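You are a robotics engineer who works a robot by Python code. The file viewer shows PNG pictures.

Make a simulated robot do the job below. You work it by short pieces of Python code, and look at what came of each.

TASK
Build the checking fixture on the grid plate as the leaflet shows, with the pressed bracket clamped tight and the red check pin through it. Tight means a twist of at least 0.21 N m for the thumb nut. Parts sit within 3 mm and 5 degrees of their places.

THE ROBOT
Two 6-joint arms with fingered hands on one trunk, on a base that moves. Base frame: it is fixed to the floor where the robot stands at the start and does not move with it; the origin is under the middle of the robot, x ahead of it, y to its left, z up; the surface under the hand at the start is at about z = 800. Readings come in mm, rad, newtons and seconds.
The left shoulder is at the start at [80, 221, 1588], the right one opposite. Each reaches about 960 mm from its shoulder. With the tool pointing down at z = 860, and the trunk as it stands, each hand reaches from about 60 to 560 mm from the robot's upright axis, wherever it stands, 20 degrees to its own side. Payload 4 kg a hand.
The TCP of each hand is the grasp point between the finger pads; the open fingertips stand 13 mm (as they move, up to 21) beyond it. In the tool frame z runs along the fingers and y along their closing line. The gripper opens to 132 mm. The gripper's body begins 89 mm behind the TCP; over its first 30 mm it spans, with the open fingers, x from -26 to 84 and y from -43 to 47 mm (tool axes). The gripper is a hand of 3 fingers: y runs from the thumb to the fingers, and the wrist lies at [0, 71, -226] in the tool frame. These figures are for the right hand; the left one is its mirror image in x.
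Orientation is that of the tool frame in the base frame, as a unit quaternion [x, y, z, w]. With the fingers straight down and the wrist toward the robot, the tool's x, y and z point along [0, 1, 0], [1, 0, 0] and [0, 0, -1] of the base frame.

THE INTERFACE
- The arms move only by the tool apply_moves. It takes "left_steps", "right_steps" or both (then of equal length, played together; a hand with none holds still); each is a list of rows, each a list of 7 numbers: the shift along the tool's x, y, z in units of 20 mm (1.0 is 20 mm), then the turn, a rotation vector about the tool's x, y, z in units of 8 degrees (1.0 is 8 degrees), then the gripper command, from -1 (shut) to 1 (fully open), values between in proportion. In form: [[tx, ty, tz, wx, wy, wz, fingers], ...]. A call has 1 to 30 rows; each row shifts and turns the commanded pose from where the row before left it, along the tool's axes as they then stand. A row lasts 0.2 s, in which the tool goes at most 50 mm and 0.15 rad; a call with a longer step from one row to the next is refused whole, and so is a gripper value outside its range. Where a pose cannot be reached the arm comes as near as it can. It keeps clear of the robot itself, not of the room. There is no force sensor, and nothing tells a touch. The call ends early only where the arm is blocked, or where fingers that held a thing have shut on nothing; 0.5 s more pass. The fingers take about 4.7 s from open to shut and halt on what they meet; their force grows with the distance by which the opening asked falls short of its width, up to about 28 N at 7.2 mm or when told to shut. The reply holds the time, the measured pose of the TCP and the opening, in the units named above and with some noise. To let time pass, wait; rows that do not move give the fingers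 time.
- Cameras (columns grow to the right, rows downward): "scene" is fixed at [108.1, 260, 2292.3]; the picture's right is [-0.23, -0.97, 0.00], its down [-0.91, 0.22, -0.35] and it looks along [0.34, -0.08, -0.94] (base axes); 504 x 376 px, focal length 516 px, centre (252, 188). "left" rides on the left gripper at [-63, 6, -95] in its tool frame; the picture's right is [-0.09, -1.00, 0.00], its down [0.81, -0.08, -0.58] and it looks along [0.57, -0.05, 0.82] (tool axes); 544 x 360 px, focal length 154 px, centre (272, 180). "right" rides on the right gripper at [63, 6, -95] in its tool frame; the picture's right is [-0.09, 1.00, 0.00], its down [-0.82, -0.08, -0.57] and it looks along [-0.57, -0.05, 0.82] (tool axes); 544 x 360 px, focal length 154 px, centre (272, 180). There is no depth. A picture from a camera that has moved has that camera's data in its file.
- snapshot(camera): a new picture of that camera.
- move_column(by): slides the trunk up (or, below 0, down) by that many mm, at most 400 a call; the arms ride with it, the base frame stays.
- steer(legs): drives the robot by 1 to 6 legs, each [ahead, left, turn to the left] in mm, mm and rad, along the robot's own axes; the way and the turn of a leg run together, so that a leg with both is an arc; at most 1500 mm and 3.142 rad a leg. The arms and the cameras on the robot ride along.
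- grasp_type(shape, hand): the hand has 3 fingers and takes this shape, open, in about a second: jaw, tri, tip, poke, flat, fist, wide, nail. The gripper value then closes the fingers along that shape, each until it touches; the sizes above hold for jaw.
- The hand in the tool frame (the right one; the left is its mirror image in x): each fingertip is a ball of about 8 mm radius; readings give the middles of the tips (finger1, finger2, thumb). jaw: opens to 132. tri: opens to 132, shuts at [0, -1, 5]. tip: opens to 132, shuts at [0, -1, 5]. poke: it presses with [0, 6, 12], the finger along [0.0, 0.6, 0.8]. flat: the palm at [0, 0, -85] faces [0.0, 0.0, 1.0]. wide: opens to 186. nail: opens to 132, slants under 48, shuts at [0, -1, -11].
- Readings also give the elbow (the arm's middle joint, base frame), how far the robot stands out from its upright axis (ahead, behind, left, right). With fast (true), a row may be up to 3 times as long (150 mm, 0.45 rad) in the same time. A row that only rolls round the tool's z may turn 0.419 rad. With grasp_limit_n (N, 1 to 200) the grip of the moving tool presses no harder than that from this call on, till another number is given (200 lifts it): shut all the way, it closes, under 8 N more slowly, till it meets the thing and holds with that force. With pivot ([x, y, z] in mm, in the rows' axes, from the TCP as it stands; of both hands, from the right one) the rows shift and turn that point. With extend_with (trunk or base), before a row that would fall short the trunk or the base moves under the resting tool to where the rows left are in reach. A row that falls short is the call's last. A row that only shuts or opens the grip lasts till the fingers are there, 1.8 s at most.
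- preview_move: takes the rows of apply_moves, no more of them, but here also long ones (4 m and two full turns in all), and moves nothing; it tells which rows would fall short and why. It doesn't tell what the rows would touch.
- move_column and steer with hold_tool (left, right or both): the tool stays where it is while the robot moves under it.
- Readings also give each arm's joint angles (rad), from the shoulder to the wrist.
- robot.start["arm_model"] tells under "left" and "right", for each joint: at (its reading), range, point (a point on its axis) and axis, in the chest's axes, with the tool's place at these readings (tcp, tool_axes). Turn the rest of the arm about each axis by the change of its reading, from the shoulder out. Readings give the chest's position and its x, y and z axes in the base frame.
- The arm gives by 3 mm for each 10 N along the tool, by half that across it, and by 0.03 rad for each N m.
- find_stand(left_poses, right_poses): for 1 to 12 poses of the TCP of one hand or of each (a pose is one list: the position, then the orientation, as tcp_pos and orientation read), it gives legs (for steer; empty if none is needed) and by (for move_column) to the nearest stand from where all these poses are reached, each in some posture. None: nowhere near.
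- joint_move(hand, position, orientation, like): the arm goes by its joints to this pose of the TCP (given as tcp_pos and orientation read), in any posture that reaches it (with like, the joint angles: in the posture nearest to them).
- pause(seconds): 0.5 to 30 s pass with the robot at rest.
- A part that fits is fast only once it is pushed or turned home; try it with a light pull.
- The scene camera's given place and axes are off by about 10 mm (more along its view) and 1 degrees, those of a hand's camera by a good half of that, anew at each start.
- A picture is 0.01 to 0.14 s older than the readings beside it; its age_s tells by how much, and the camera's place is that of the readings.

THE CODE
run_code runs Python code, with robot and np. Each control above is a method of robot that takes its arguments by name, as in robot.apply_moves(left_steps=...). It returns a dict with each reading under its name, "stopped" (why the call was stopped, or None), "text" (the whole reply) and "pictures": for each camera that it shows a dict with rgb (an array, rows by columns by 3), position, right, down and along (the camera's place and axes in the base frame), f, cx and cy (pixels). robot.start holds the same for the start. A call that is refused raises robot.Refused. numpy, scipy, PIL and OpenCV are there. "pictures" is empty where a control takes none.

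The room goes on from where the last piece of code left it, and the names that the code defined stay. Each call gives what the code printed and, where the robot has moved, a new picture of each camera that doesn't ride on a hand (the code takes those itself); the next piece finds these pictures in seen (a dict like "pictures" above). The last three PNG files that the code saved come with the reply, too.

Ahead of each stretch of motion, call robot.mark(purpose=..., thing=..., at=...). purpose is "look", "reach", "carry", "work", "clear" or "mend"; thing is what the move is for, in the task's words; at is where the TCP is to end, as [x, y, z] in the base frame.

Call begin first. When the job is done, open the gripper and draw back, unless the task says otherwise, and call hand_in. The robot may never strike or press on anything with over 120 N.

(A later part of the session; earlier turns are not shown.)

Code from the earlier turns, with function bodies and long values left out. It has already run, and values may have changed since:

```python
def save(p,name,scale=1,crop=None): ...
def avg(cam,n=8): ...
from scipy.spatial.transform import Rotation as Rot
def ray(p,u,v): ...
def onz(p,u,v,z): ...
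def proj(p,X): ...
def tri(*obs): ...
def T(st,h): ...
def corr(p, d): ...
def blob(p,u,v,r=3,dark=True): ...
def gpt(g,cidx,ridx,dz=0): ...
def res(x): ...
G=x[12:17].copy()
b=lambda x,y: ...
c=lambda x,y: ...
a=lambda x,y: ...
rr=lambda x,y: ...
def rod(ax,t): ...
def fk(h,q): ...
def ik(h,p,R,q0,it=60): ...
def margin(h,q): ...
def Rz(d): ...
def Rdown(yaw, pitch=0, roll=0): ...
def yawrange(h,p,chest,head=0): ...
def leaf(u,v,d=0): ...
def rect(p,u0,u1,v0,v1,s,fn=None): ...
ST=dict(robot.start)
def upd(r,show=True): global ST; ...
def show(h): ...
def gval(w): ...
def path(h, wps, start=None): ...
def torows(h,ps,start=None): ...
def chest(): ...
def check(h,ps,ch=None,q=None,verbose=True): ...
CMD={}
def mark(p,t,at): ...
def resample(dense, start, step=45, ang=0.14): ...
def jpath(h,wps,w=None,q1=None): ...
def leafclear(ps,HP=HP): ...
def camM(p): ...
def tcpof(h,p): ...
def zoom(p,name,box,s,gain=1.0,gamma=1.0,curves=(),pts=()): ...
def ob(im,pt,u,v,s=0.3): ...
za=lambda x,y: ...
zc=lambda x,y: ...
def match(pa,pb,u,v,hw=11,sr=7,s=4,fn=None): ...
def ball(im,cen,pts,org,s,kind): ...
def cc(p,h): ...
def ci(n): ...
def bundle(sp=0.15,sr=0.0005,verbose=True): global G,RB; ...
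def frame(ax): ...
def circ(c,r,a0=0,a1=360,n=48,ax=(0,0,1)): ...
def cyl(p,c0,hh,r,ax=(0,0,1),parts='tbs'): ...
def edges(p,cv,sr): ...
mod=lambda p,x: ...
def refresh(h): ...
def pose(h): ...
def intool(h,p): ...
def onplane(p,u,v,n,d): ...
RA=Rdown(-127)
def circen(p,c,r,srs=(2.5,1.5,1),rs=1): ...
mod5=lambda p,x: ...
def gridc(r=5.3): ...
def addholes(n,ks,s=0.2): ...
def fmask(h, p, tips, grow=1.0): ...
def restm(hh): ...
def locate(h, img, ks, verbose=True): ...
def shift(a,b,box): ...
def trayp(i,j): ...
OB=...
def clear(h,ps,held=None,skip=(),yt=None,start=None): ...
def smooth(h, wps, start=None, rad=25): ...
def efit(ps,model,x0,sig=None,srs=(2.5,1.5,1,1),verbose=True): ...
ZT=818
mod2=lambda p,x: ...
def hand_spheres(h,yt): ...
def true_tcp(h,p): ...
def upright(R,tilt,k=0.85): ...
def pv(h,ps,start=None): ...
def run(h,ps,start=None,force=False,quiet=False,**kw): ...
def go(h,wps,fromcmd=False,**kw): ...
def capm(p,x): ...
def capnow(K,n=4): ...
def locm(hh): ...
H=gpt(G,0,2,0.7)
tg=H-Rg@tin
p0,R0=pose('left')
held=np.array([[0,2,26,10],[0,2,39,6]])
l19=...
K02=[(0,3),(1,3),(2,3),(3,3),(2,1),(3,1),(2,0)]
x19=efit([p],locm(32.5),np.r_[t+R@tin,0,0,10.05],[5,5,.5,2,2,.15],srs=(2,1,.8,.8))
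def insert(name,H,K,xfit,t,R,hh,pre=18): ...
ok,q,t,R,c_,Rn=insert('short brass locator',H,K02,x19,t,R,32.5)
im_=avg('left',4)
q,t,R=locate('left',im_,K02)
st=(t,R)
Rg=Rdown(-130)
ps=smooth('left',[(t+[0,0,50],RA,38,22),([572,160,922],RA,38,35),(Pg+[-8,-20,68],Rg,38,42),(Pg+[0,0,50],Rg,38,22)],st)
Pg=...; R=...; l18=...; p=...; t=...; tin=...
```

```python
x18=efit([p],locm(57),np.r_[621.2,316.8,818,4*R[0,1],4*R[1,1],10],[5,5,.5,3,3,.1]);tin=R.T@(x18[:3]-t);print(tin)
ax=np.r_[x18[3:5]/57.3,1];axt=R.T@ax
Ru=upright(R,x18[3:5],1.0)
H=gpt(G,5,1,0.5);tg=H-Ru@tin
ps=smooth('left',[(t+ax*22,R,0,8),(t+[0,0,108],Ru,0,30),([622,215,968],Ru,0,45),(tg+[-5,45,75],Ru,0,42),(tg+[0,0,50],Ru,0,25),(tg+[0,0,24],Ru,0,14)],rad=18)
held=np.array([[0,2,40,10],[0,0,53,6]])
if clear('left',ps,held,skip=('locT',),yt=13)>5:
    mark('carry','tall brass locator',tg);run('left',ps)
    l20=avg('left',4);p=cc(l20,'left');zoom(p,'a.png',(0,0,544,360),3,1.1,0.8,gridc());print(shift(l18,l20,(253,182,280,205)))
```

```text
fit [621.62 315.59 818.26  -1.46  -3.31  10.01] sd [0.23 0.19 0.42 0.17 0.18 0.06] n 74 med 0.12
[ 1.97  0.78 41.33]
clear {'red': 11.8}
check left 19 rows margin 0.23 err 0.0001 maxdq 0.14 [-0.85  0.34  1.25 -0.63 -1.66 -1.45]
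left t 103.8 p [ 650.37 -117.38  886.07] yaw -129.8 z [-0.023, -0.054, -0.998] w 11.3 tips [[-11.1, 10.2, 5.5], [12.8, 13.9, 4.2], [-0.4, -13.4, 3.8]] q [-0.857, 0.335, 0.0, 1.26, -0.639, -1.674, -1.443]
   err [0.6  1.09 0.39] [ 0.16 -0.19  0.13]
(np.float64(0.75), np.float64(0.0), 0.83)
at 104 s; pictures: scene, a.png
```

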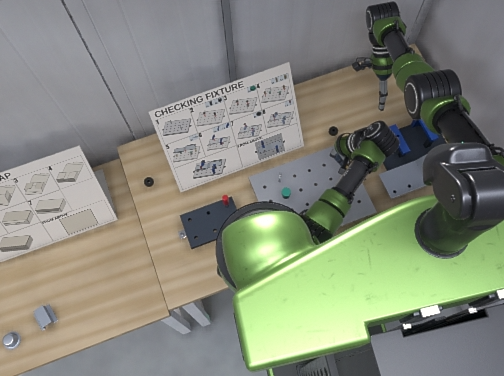

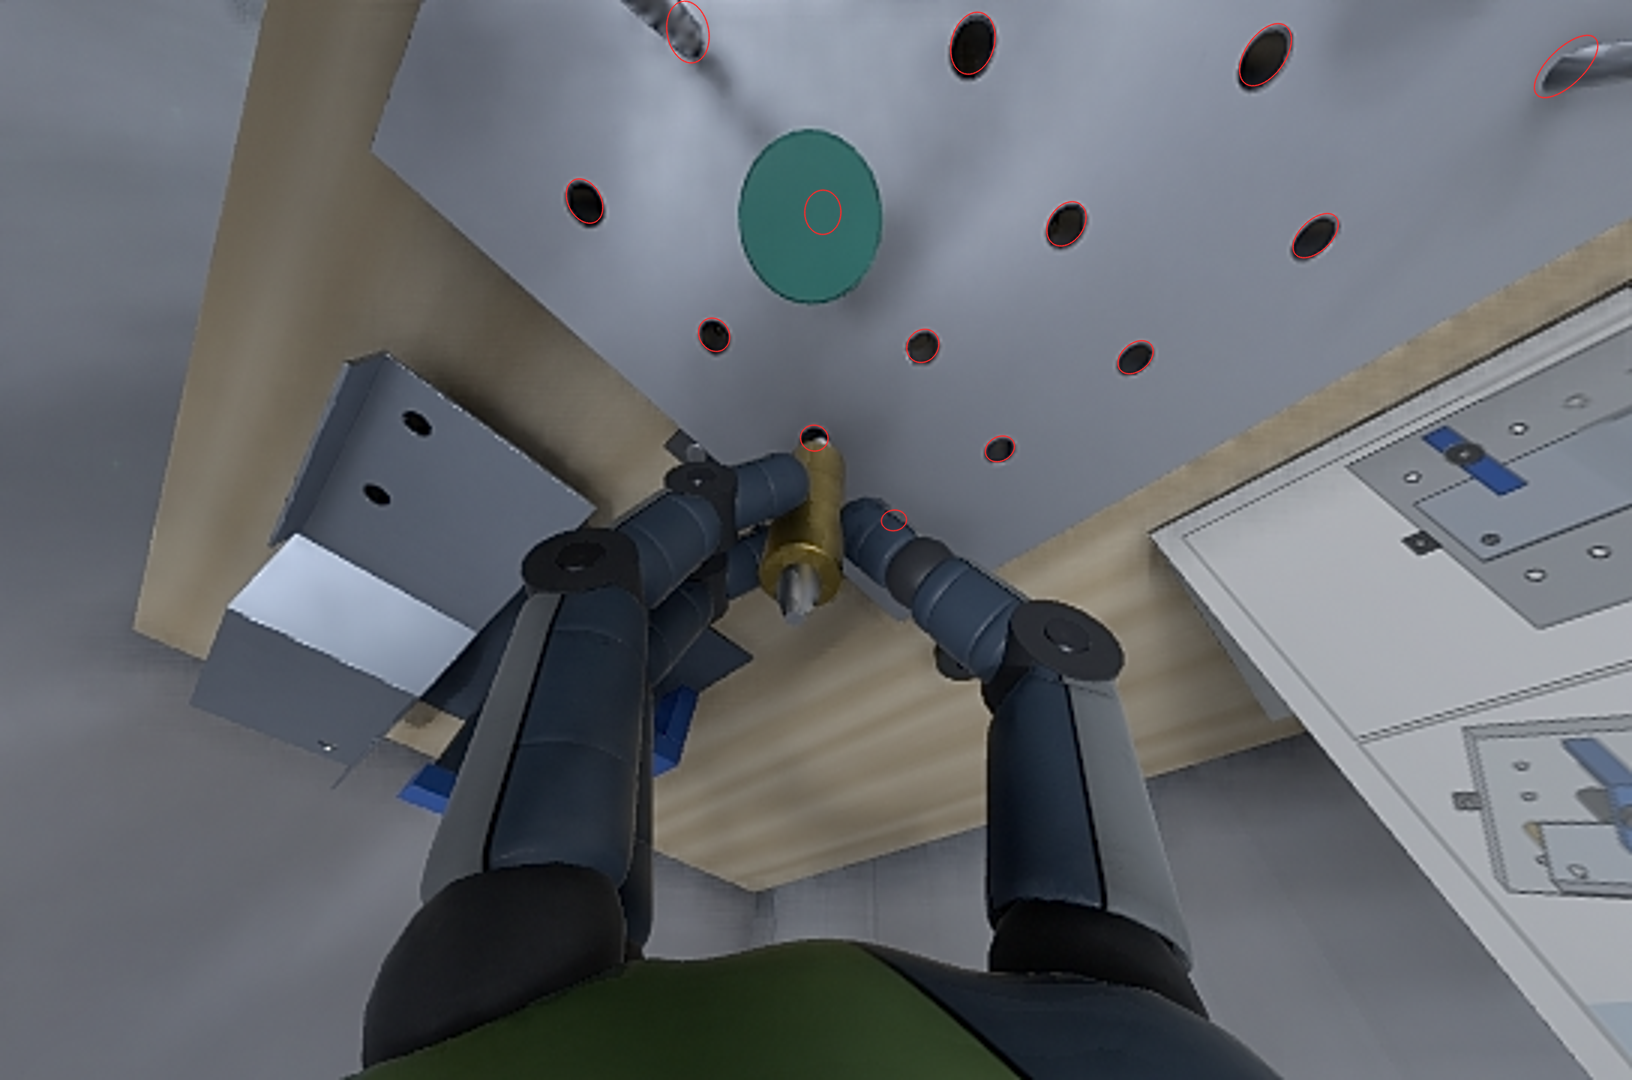

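```python
K51=[(5,3),(5,2),(4,1),(3,1),(4,0),(3,0),(2,0)]
p,t,R=locate('left',l20,K51);p['mask']=fmask('left',l20,ST['left_fingertips']);l20c=p
x20=efit([p],locm(57),np.r_[t+R@tin,0,0,10.05],[5,5,.5,2,2,.15],srs=(2,1,.8,.8));print('off',x20[:3]-H,'tool',R.T@(x20[:3]-t))
zoom(p,'a.png',(235,135,305,215),11,1.2,0.7,locm(57)(p,x20))
ok,q,t,R,c_,Rn=insert('tall brass locator',H,K51,x20,t,R,57)
zoom(q,'b.png',(235,135,305,215),11,1.2,0.7,locm(57)(q,np.r_[H,0,0,10]));print(ok)
```

```text
pose shift [-0.69  0.36  0.08] r 5.35
fit [ 650.   -120.54  845.13   -0.78   -0.43   10.11] sd [0.24 0.22 0.45 0.18 0.16 0.07] n 63 med 0.15
off [ 0.33  2.13 24.63] tool [ 1.82  0.19 41.13]
nominal [ 0.28  0.22 18.83] seen [-0.41  0.57 19.15] tilt [ 0.28 -0.18] act-cmd [0.26 0.24 0.83] 11.3
nominal [-0.61  0.59  0.57] seen [ 0.94 -0.93 -1.44] tilt [0.32 0.8 ] act-cmd [-0.33  0.89  1.39] 11.3
nominal [ 0.15 -0.55 -0.96] seen [ 0.74 -0.88 -1.98] tilt [ 1.54 -0.9 ] act-cmd [ 0.29 -0.23  6.86] 11.5
True
at 107 s; pictures: scene, a.png, b.png
```

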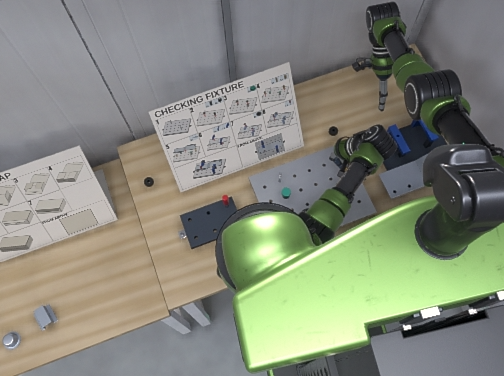

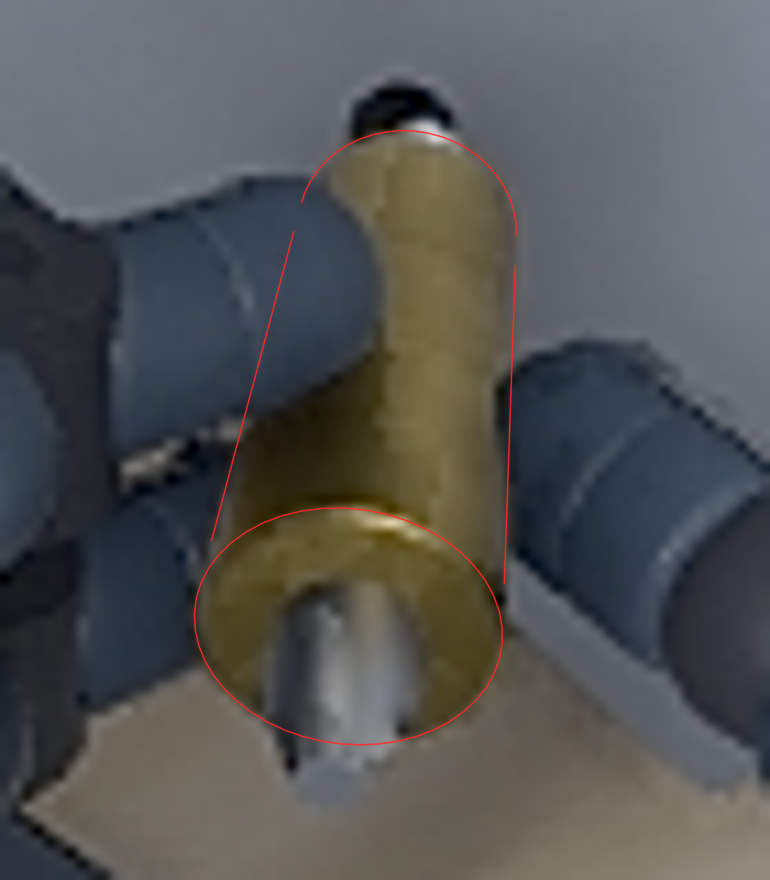

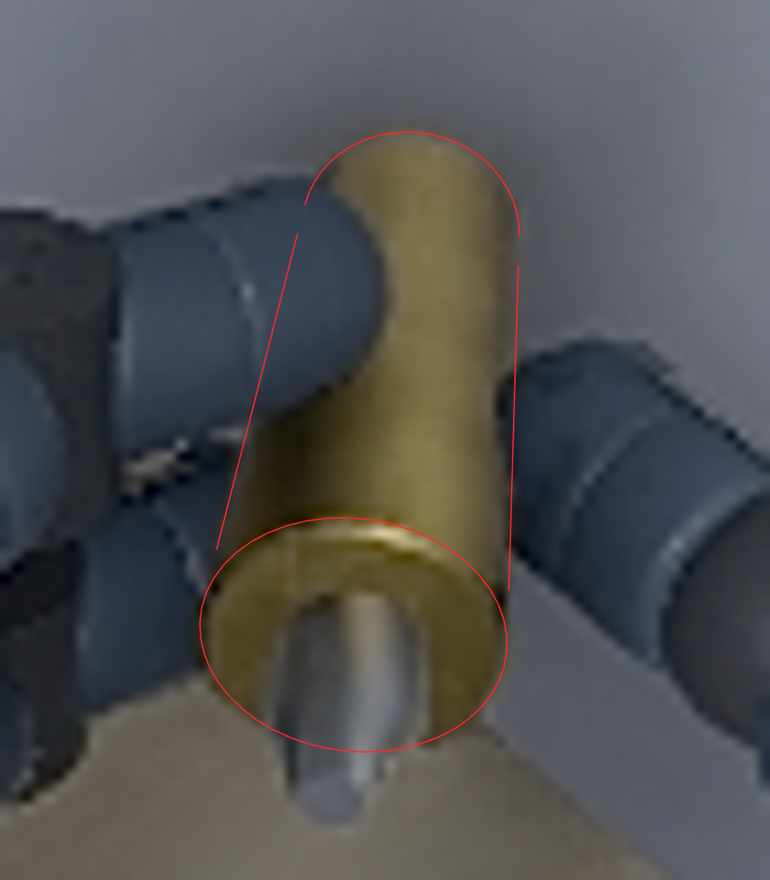

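```python
mark('clear','tall brass locator',c_+[0,0,60])
go('left',[(c_+[0,0,-1],Rn,0,7),(None,None,44)],fromcmd=True,quiet=True)
l21=avg('left',6);q,t,R=locate('left',l21,K51[:6]);efit([q],locm(57),np.r_[H,0,0,10],[5,5,1.5,3,3,.03]);print(H,ST['left_width'])
OB['locT']=(*gpt(G,5,1)[:2],820,895,10);stL=(t,R)
def ikbest(h,p,R,ch,head=0):
    best=(-9,None)
    for q6 in (-2.5,0,2.5):
        q,n=ik(h,Rz(-head)@(np.array(p)-ch),Rz(-head)@R,[0,0.2,1.4,0,-1.2,q6],80)
        if n<1e-3 and abs(q[3])<1.6 and margin(h,q)>best[0]: best=(margin(h,q),q)
    return best
c0,C=chest()
WP=[(600,-371,828),(600,-371,925),(607,-190,925),(607,-2,925),(607,-2,864)]
for dz in (0,100):
  for h in ('right',):
    for yw in (8,188):
        for roll in (-30,-15,0,15,30):
            o=[ikbest(h,p_,Rdown(yw,0,roll),c0+[0,0,dz]) for p_ in WP];print(dz,h,yw,roll,Rdown(yw,0,roll)[:,2],[(round(m,2),round(q_[5],1)) if q_ is not None else None for m,q_ in [(float(a_),None if b_ is None else b_.tolist()) for a_,b_ in o]])
zoom(l20c,'a.png',(40,100,260,280),6.5,1.3,0.7);zoom(ci('r0'),'b.png',(190,80,345,225),8,1,0.8)
```

```text
pose shift [ 0.01  0.54 -0.49] r 5.36
fit [ 650.08 -123.09  819.15    1.37   -1.21   10.  ] sd [0.18 0.18 0.37 0.17 0.16 0.03] n 88 med 0.14
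[ 649.68 -122.66  820.5 ] 44.7
0 right 8 -30 [ 0.07 -0.5  -0.87] [None, None, None, None, None]
0 right 8 -15 [ 0.04 -0.26 -0.97] [None, None, None, None, None]
0 right 8 0 [ 0.  0. -1.] [None, None, None, None, None]
0 right 8 15 [-0.04  0.26 -0.97] [None, None, None, None, None]
0 right 8 30 [-0.07  0.5  -0.87] [None, None, None, None, None]
0 right 188 -30 [-0.07  0.5  -0.87] [(0.62, 2.3), (0.43, 2.5), (0.2, 2.8), (0.17, -2.8), (0.09, -2.9)]
0 right 188 -15 [-0.04  0.26 -0.97] [(0.75, 2.2), (0.57, 2.4), (0.09, 2.9), (0.35, -2.7), (0.37, -2.6)]
0 right 188 0 [ 0.  0. -1.] [(0.73, 2.3), (0.56, 2.4), None, (0.43, -2.6), (0.51, -2.5)]
0 right 188 15 [ 0.04 -0.26 -0.97] [(0.59, 2.4), (0.5, 2.5), None, (0.45, -2.5), (0.56, -2.4)]
0 right 188 30 [ 0.07 -0.5  -0.87] [(0.21, 2.8), (0.32, 2.7), (0.13, -2.9), (0.44, -2.6), (0.58, -2.4)]
100 right 8 -30 [ 0.07 -0.5  -0.87] [(0.28, 0.1), None, None, None, None]
100 right 8 -15 [ 0.04 -0.26 -0.97] [(0.26, -0.2), None, None, None, (0.16, 0.6)]
100 right 8 0 [ 0.  0. -1.] [(0.24, -0.4), None, None, None, (0.14, 0.4)]
100 right 8 15 [-0.04  0.26 -0.97] [(0.25, -0.7), None, None, None, (0.15, 0.2)]
100 right 8 30 [-0.07  0.5  -0.87] [None, None, None, None, (0.18, -0.1)]
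100 right 188 -30 [-0.07  0.5  -0.87] [(0.84, 2.0), (0.62, 2.2), (0.42, 2.6), (0.03, -3.0), None]
100 right 188 -15 [-0.04  0.26 -0.97] [(1.0, 2.0), (0.76, 2.2), (0.24, 2.8), (0.38, -2.6), (0.41, -2.6)]
100 right 188 0 [ 0.  0. -1.] [(0.94, 2.1), (0.73, 2.3), None, (0.56, -2.4), (0.67, -2.3)]
100 right 188 15 [ 0.04 -0.26 -0.97] [(0.73, 2.3), (0.59, 2.4), (0.13, -2.9), (0.64, -2.4), (0.78, -2.2)]
100 right 188 30 [ 0.07 -0.5  -0.87] [None, (0.21, 2.8), (0.35, -2.6), (0.67, -2.3), (0.85, -2.2)]
at 108 s; pictures: scene, a.png, b.png
```

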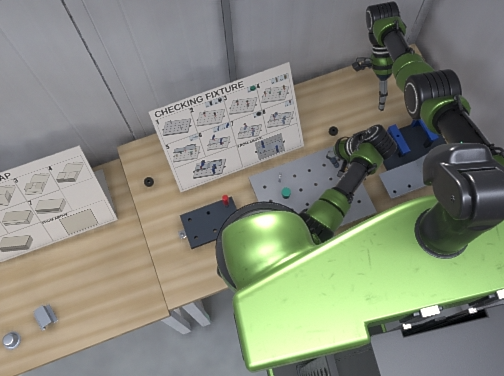

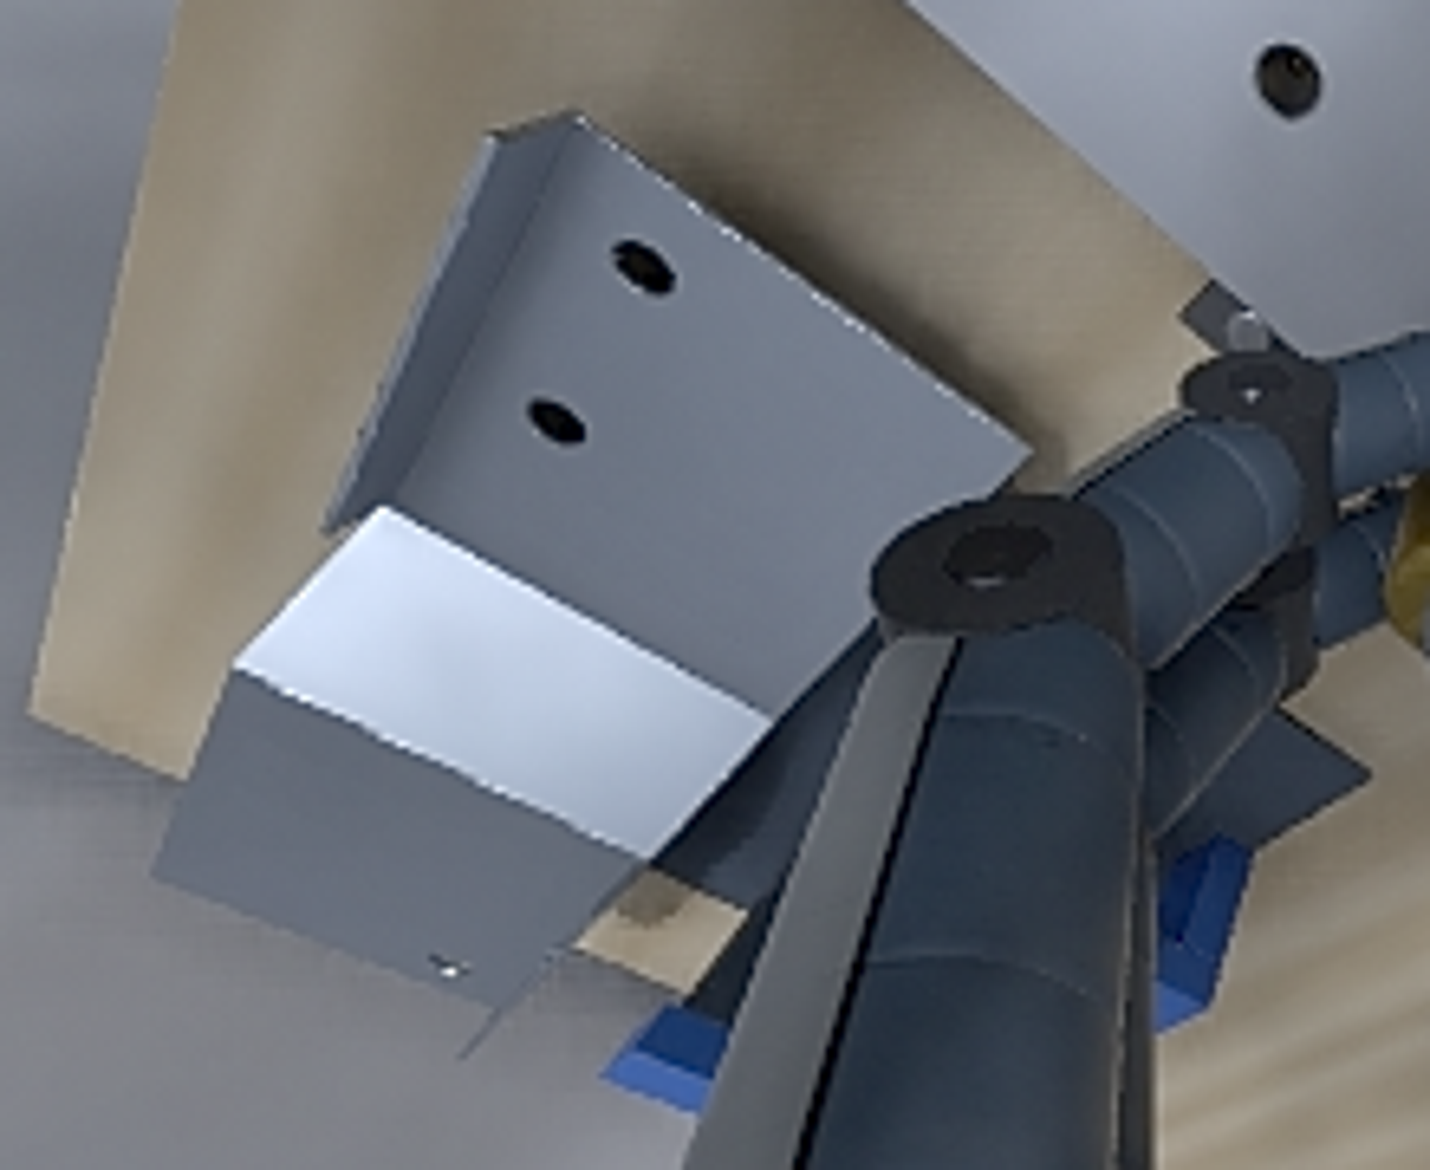

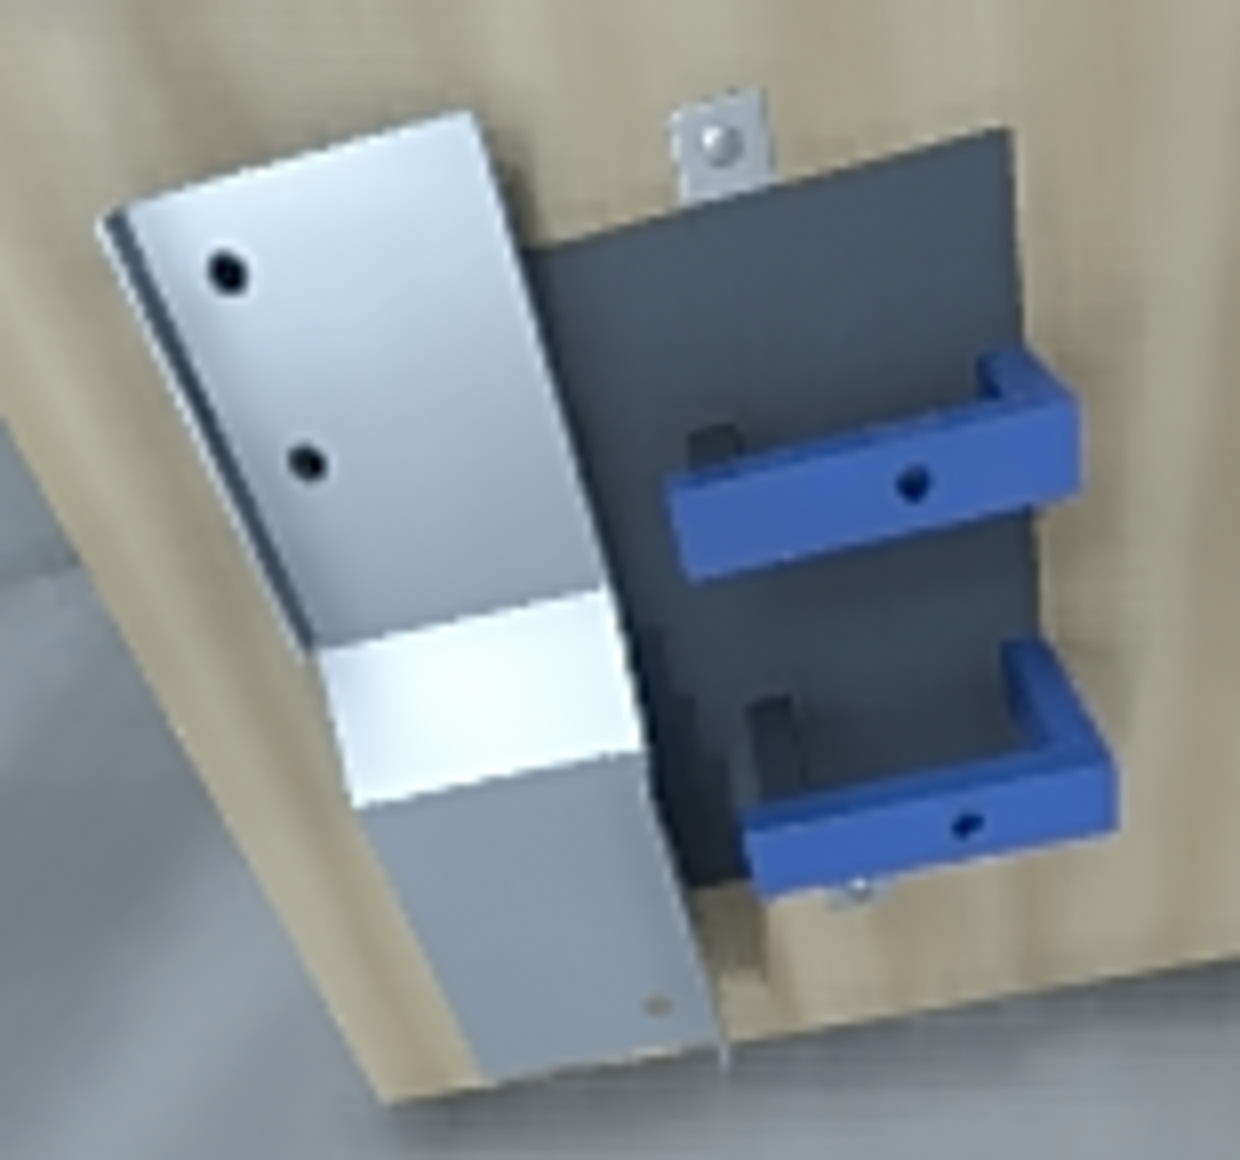

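```python
for roll in (-15,0,10,20,30):
    o=[ikbest('left',p_,Rdown(188,0,roll),c0) for p_ in WP];print(roll,Rdown(188,0,roll)[:,2],[(round(m,2),round(q_[5],1)) if q_ is not None else None for m,q_ in [(float(a_),None if b_ is None else b_.tolist()) for a_,b_ in o]])
def line(a_,b_,n=16,e=0.06): return np.linspace(np.array(a_,float)*(1-e)+np.array(b_,float)*e,np.array(a_,float)*e+np.array(b_,float)*(1-e),n)
def Tb(x): return np.array(x[:3]),Rz(x[3])@Rot.from_euler('xy',x[4:6],degrees=True).as_matrix()
# bracket frame: origin plate-centre, top of lower flat; x far, y left
def brk_curves(s):
    ya,yb,stp,fh,yf1,yf2,hw=s
    return dict(lend=line([-43,145,0],[hw,145,0]),lfar=line([hw,145,0],[hw,ya,0]),r0=line([-43,ya,0],[hw,ya,0]),r1=line([-hw,yb,stp],[43,yb,stp]),rn=line([-hw,ya,0],[-hw,yb,stp],8),rf=line([hw,ya,0],[hw,yb,stp],8),unear=line([-hw,yb,stp],[-hw,-145,stp]),rend=line([-hw,-145,stp],[43,-145,stp]),f1=line([-hw,145,fh],[-hw,yf1,fh]),f2=line([hw,yf2,stp+fh],[hw,-145,stp+fh]),h1=circ([-25,125,0],5.3,n=24),h2=circ([-25,75,0],5.3,n=24),h3=circ([25,-125,stp],5.3,n=24))
def brk(p,x,s=None,keys=None):
    t,R=Tb(x);cv=brk_curves(x[6:] if s is None else s);return [t+cv[k]@R.T for k in (keys or p.get('keys') or cv)]
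pa=dict(l20c,mask=None,keys=['lend','r0','r1','rn','unear','rend','f1','h1','h2']);pb=dict(ci('r0'),keys=['lend','lfar','r0','r1','rn','rf','unear','f1','h1','h2','h3']);pc_=dict(ci('l12'),keys=['r0','r1','rn','unear','rend','h1','h2','rf']);pd=dict(ci('s0'),keys=['lend','lfar','rf','rn','r0'])
xb=efit([pa,pb,pc_,pd],brk,[600,-371.4,818,8.25,0,0,20,-20,25,16,22,-22,45],[5,5,5,2,.1,.1,10,10,1,5,1,1,.3],srs=(4,2.5,1.5,1))
zoom(pa,'a.png',(40,100,260,280),6,1.3,0.7,brk({},xb));zoom(pb,'b.png',(190,80,345,225),7,1,0.8,brk({},xb));zoom(ci('l6'),'c.png',(0,200,160,335),8,1.3,0.7,brk({},xb))
```

```text
-15 [-0.04  0.26 -0.97] [None, None, (0.46, -2.0), (0.49, -2.3), (0.63, -2.2)]
0 [ 0.  0. -1.] [None, None, (0.59, -2.0), (0.67, -2.3), (0.82, -2.2)]
10 [ 0.02 -0.17 -0.98] [None, (0.65, -1.6), (0.71, -1.9), (0.62, -2.3), (0.79, -2.2)]
20 [ 0.05 -0.34 -0.94] [None, (0.73, -1.5), (0.86, -1.9), (0.58, -2.3), (0.76, -2.2)]
30 [ 0.07 -0.5  -0.87] [(0.46, -1.0), (0.75, -1.5), (0.89, -1.8), (0.58, -2.3), (0.68, -2.3)]
fit [ 600.33 -372.35  818.36    8.35   -0.11   -0.     19.87  -20.89   23.83   11.23   22.    -22.     45.16] sd [0.05 0.09 0.11 0.03 0.05 0.07 0.15 0.24 0.19 0.21 1.   1.   0.07] n 527 med 0.13
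at 108 s; pictures: a.png, b.png, c.png
```

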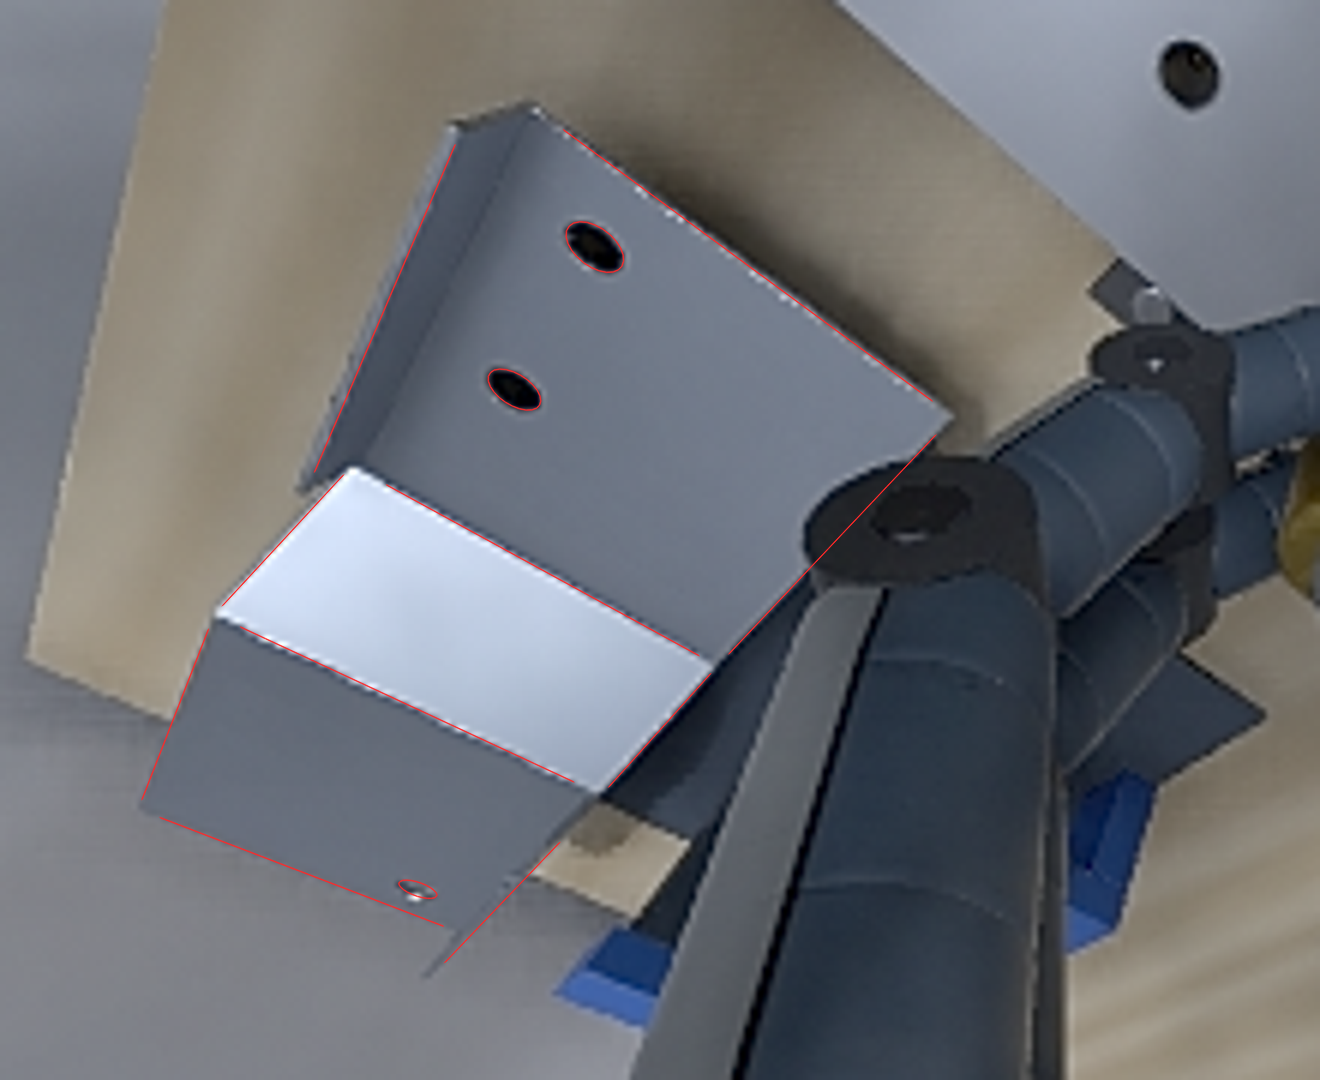

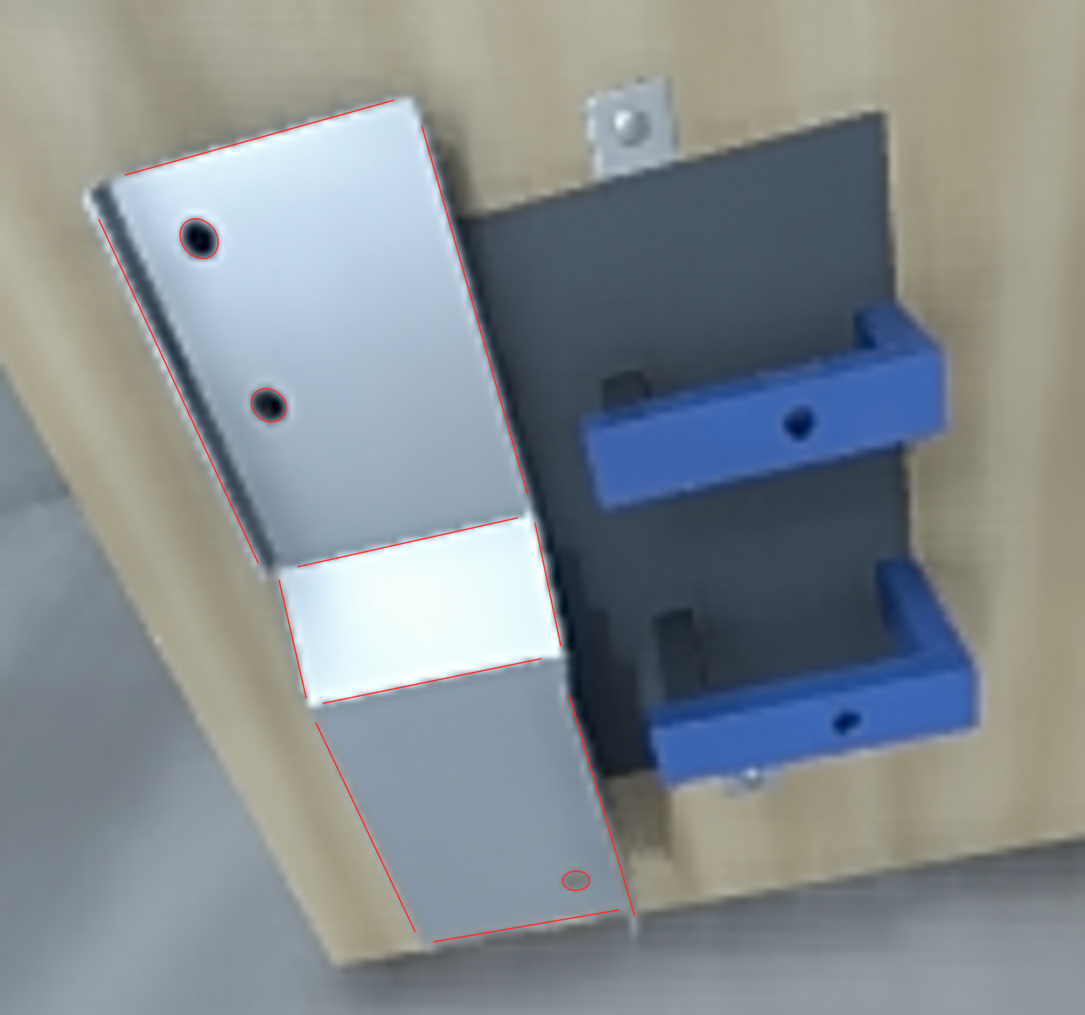

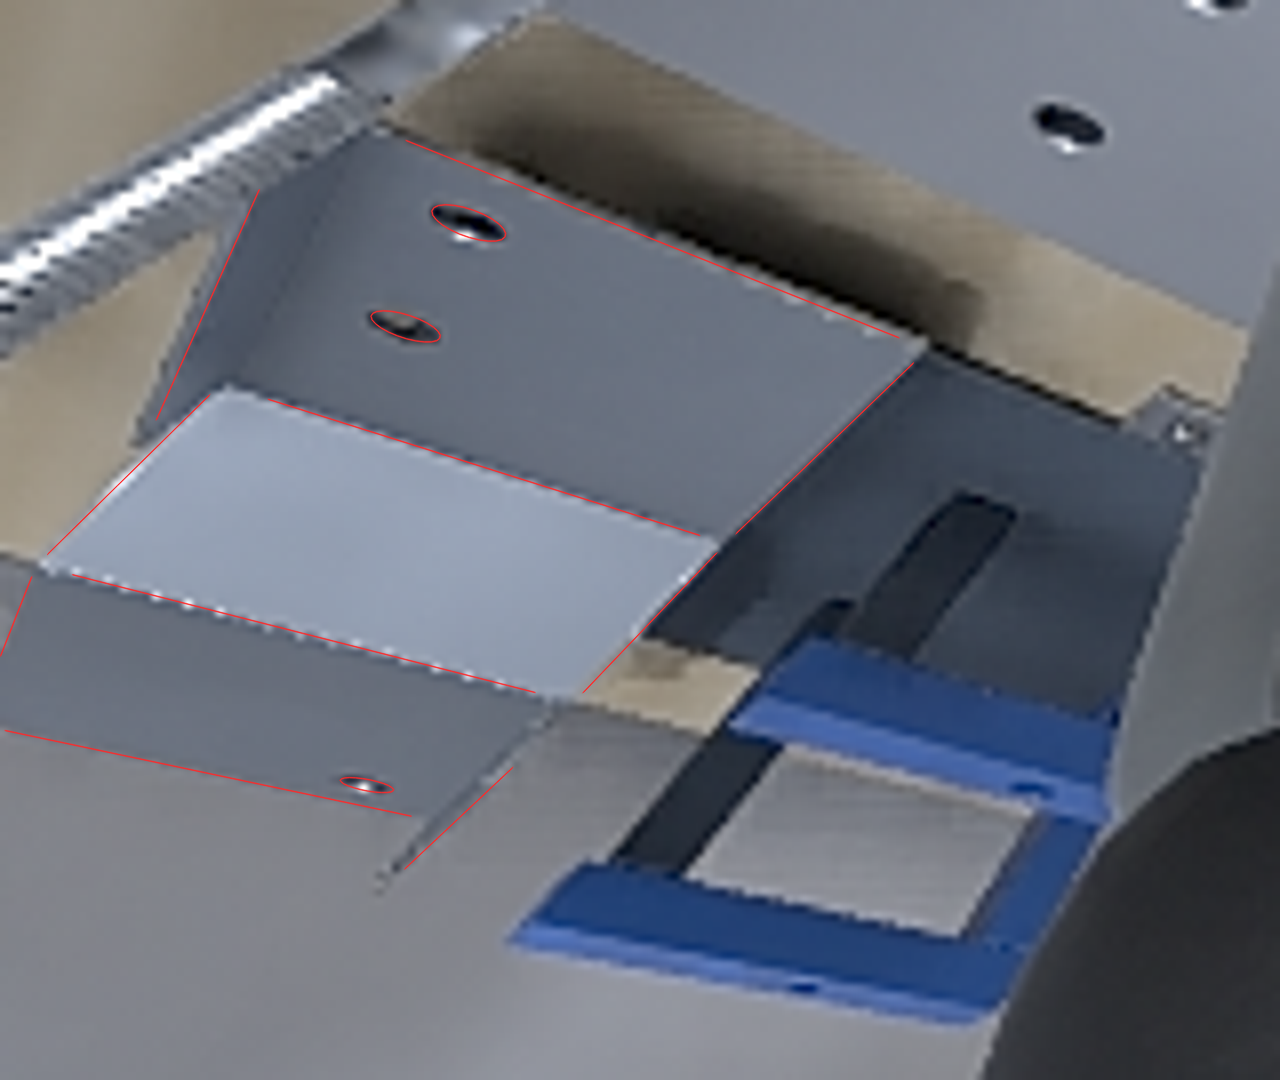

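```python
WP=[(600,-372,828),(600,-372,925),(607,-190,925),(607,-2,925),(607,-2,890),(607,-2,864)]
for dz in (50,0,-50,-100):
  for roll in (-32,-25,-15):
    o=[ikbest('left',p_,Rdown(8.3,0,roll),c0+[0,0,dz]) for p_ in WP];print(dz,roll,[(round(m,2),round(q_[2],1),round(q_[5],1)) if q_ is not None else None for m,q_ in [(float(a_),None if b_ is None else b_.tolist()) for a_,b_ in o]])
```

```text
50 -32 [None, None, (0.33, 1.2, 0.6), None, (0.08, 1.4, 0.3), (0.14, 1.3, 0.2)]
50 -25 [None, None, (0.28, 1.2, 0.7), None, (0.05, 1.4, 0.4), (0.12, 1.3, 0.3)]
50 -15 [None, None, (0.22, 1.1, 0.8), None, (0.02, 1.4, 0.5), (0.09, 1.3, 0.5)]
0 -32 [None, (0.59, 0.7, 0.7), (0.22, 1.4, 0.7), None, None, (0.02, 1.5, 0.3)]
0 -25 [None, (0.48, 0.5, 0.7), (0.17, 1.3, 0.8), None, None, None]
0 -15 [None, None, (0.11, 1.3, 0.9), None, None, None]
-50 -32 [None, (0.47, 0.9, 0.8), (0.13, 1.5, 0.8), None, None, None]
-50 -25 [None, (0.43, 0.8, 0.9), (0.08, 1.5, 0.9), None, None, None]
-50 -15 [None, (0.42, 0.5, 0.9), None, None, None, None]
-100 -32 [(0.58, 0.7, 0.7), (0.37, 1.1, 0.9), (0.05, 1.6, 0.9), None, None, None]
-100 -25 [(0.51, 0.5, 0.7), (0.32, 1.0, 1.0), None, None, None, None]
-100 -15 [None, (0.28, 0.8, 1.1), None, None, None, None]
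at 108 s; pictures: none, as the robot has not moved
```

```python
for dz in (-60,-80,-100):
  for roll in (10,15,20):
    o=[ikbest('left',p_,Rdown(188.3,0,roll),c0+[0,0,dz]) for p_ in WP];print(dz,roll,[(round(m,2),round(q_[1],2),round(q_[2],1)) if q_ is not None else None for m,q_ in [(float(a_),None if b_ is None else b_.tolist()) for a_,b_ in o]])
SP={'st1':(712,-311,848),'st1hi':(712,-311,945),'s1hi':(660,81,945),'s1':(660,81,866),'st2':(725,-401,872),'st2hi':(725,-401,930),'s2hi':(553,-86,995),'s2':(553,-86,891)}
for dz in (0,-80):
    for h in ('right','left'):
        for yw in (-82,98):
            print(dz,h,yw,{k:(round(float(m),2),round(float(q_[1]),2),round(float(q_[5]),1)) if q_ is not None else None for k,p_ in SP.items() for m,q_ in [ikbest(h,p_,Rdown(yw),c0+[0,0,dz])]})
```

```text
-60 10 [(0.26, 0.88, 0.3), (0.69, 0.7, 0.9), (0.56, 0.23, 1.7), (0.47, -0.14, 2.1), (0.55, -0.16, 2.0), (0.62, -0.17, 1.9)]
-60 15 [(0.57, 0.71, 0.6), (0.72, 0.63, 1.0), (0.63, 0.18, 1.7), (0.44, -0.17, 2.1), (0.53, -0.2, 2.0), (0.6, -0.2, 2.0)]
-60 20 [(0.71, 0.62, 0.7), (0.73, 0.56, 1.1), (0.71, 0.13, 1.8), (0.43, -0.21, 2.1), (0.52, -0.23, 2.1), (0.59, -0.24, 2.0)]
-80 10 [(0.53, 0.78, 0.6), (0.64, 0.69, 1.0), (0.52, 0.24, 1.7), (0.42, -0.12, 2.1), (0.5, -0.15, 2.1), (0.57, -0.16, 2.0)]
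-80 15 [(0.7, 0.67, 0.7), (0.69, 0.63, 1.1), (0.58, 0.19, 1.8), (0.4, -0.16, 2.2), (0.48, -0.18, 2.1), (0.55, -0.2, 2.0)]
-80 20 [(0.73, 0.6, 0.9), (0.73, 0.57, 1.2), (0.66, 0.14, 1.8), (0.38, -0.2, 2.2), (0.46, -0.22, 2.1), (0.53, -0.23, 2.0)]
-100 10 [(0.66, 0.74, 0.7), (0.6, 0.7, 1.0), (0.47, 0.25, 1.8), (0.38, -0.1, 2.2), (0.46, -0.13, 2.1), (0.52, -0.15, 2.0)]
-100 15 [(0.72, 0.65, 0.8), (0.64, 0.63, 1.1), (0.53, 0.21, 1.8), (0.36, -0.14, 2.2), (0.43, -0.17, 2.1), (0.49, -0.19, 2.1)]
-100 20 [(0.73, 0.58, 0.9), (0.69, 0.57, 1.2), (0.61, 0.16, 1.9), (0.34, -0.18, 2.2), (0.42, -0.21, 2.1), (0.48, -0.23, 2.1)]
0 right -82 {'st1': (0.19, 0.26, 1.1), 'st1hi': None, 's1hi': (0.5, 0.21, 2.0), 's1': (0.69, 0.21, 1.9), 'st2': (0.1, 0.4, 1.0), 'st2hi': None, 's2hi': (0.17, -0.19, 1.9), 's2': (0.41, -0.24, 1.7)}
0 right 98 {'st1': (0.57, 0.12, -1.7), 'st1hi': (0.35, 0.12, -1.9), 's1hi': None, 's1': (0.12, 0.43, -1.0), 'st2': (0.66, 0.19, -1.9), 'st2hi': (0.52, 0.19, -2.0), 's2hi': None, 's2': (0.01, -0.12, -1.2)}
0 left -82 {'st1': None, 'st1hi': None, 's1hi': None, 's1': (0.04, 0.17, -1.1), 'st2': None, 'st2hi': None, 's2hi': None, 's2': None}
0 left 98 {'st1': None, 'st1hi': (0.65, 0.77, 2.3), 's1hi': (0.42, 0.0, 2.0), 's1': (0.6, -0.01, 1.8), 'st2': None, 'st2hi': None, 's2hi': (0.5, -0.03, 2.5), 's2': (0.63, -0.08, 2.4)}
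-80 right -82 {'st1': (0.0, 0.24, 1.3), 'st1hi': None, 's1hi': (0.33, 0.26, 2.2), 's1': (0.5, 0.21, 2.0), 'st2': None, 'st2hi': None, 's2hi': None, 's2': (0.22, -0.21, 1.9)}
-80 right 98 {'st1': (0.39, 0.12, -1.8), 'st1hi': (0.18, 0.18, -2.0), 's1hi': None, 's1': None, 'st2': (0.47, 0.19, -2.0), 'st2hi': (0.34, 0.23, -2.1), 's2hi': None, 's2': None}
-80 left -82 {'st1': None, 'st1hi': None, 's1hi': None, 's1': None, 'st2': None, 'st2hi': None, 's2hi': None, 's2': None}
-80 left 98 {'st1': (0.54, 0.8, 2.3), 'st1hi': (0.53, 0.74, 2.5), 's1hi': (0.24, 0.06, 2.1), 's1': (0.42, 0.0, 2.0), 'st2': None, 'st2hi': None, 's2hi': (0.34, 0.07, 2.6), 's2': (0.53, -0.05, 2.5)}
at 108 s; pictures: none, as the robot has not moved
```

```python
RBk=Rdown(188.35,0,15)
tb,Rb=Tb(xb);Pg=tb+Rb@[0,-0.3,10.5]
t,R=stL
ps=smooth('left',[(t+[0,0,50],R,44,22),([640,-150,935],Rdown(-140,0,3),112,32),(Pg+[0,22,122],RBk,112,40)],stL)
if clear('left',ps,skip=('locT',),start=stL)>5:
    mark('reach','pressed bracket',Pg);run('left',ps,stL)
    r=upd(robot.move_column(by=-60));show('left');show('right')
    l22=avg('left',4);p=cc(l22,'left');zoom(p,'a.png',(0,0,544,360),3,1.1,0.8,brk({},xb))
```

```text
clear {}
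check left 9 rows margin 0.30 err 0.0000 maxdq 0.11 [-1.13  0.56  1.05 -0.63 -1.22 -1.67]
left t 110.4 p [ 597.98 -350.59  949.27] yaw -171.8 z [0.039, -0.257, -0.966] w 111.6 tips [[-11.1, 63.5, 4.7], [12.3, 64.0, 4.3], [-0.2, -65.0, 3.7]] q [-1.143, 0.56, 0.0, 1.056, -0.644, -1.227, -1.656]
   err [-2.39  0.03 -1.59] [-0.06 -0.14 -0.17]
left t 111.9 p [ 598.38 -350.47  887.78] yaw -171.7 z [0.04, -0.256, -0.966] w 111.6 tips [[-11.1, 63.5, 4.7], [12.3, 64.0, 4.3], [-0.2, -65.0, 3.7]] q [-1.143, 0.559, 0.0, 1.056, -0.644, -1.225, -1.655]
right t 111.9 p [ 857.5  -253.93  890.29] yaw 0.1 z [-0.007, -0.002, -1.0] w 132.0 tips [[11.8, 73.6, 5.0], [-12.0, 73.9, 5.3], [-0.2, -75.5, 4.8]] q [0.051, 0.958, 0.0, 0.351, -0.037, -2.009, -0.054]
at 112 s; pictures: scene, a.png
```

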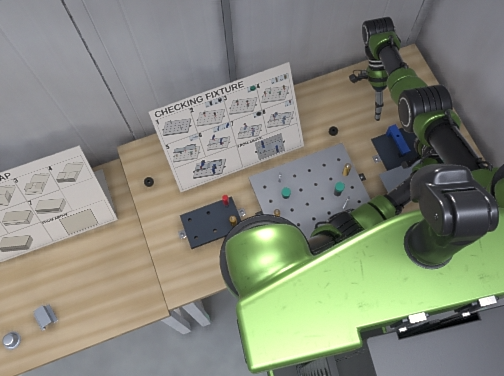

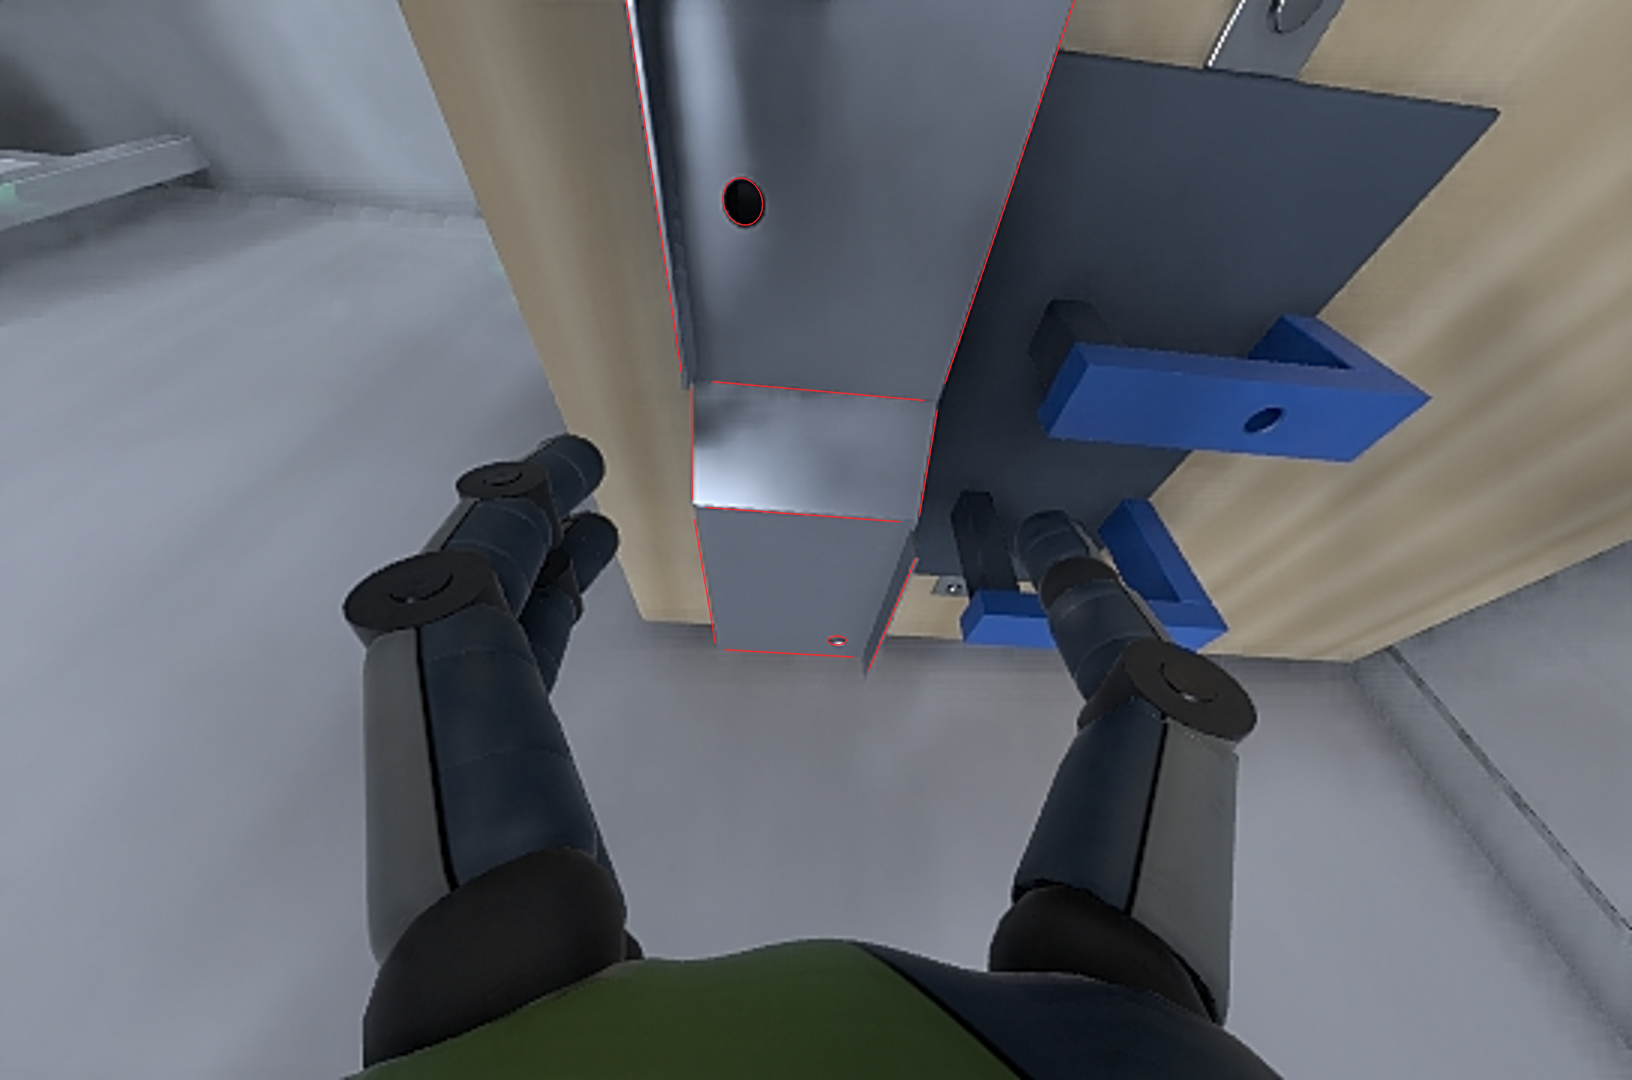

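```python
pe=dict(cc(l22,'left'),keys=['lfar','r0','r1','rn','rf','unear','rend','f1','f2','h2','h3'])
xb=efit([pa,pb,pc_,pe],brk,xb,[5,5,5,2,.1,.1,10,10,1,5,.1,.1,.3],srs=(1.5,1,1))
BS=xb[6:].copy()
xe=efit([pe],lambda p,x:brk(p,x,BS),xb[:6],[3,3,3,1,.2,.2])
tb,Rb=Tb(xe);Pg=tb+Rb@[-0.5,-0.5,10.3]
r=go('left',[(Pg+[0,4,15],RBk,112,16),(Pg,RBk,112,8)])
l23=avg('left',4);p=dict(cc(l23,'left'),keys=['lfar','r0','r1','rn','rf','unear','rend','f1','f2','h2','h3']);t,R=pose('left')
xe=efit([p],lambda p,x:brk(p,x,BS),xb[:6],[3,3,3,1,.2,.2]);tb,Rb=Tb(xe);print('tcp in bracket',Rb.T@(t-tb))
zoom(p,'a.png',(100,0,500,300),3.5,1.1,0.8,brk({},xe,BS))
```

```text
fit [ 600.35 -372.53  818.28    8.35   -0.14    0.01   19.77  -20.24   23.87   11.56   22.    -22.     45.  ] sd [0.03 0.07 0.1  0.03 0.05 0.07 0.12 0.19 0.18 0.19 0.1  0.1  0.05] n 625 med 0.17
fit [ 600.81 -373.32  816.98    8.19   -0.53   -0.02] sd [0.05 0.09 0.11 0.04 0.07 0.15] n 166 med 0.19
check left 6 rows margin 0.52 err 0.0000 maxdq 0.10 [-1.15  0.74  0.55 -0.75 -0.98 -1.42]
left t 113.6 p [ 602.14 -373.45  827.84] yaw -171.8 z [0.04, -0.257, -0.966] w 111.6 tips [[-11.1, 63.5, 4.7], [12.3, 64.0, 4.3], [-0.2, -65.0, 3.7]] q [-1.154, 0.724, 0.0, 0.581, -0.747, -0.993, -1.426]
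   err [1.77 0.34 0.56] [-0.03 -0.16 -0.14]
fit [ 600.8  -372.57  818.76    8.29   -0.14    0.12] sd [0.04 0.05 0.05 0.03 0.03 0.11] n 157 med 0.21
tcp in bracket [ 1.18 -1.09  9.08]
at 114 s; pictures: scene, a.png
```

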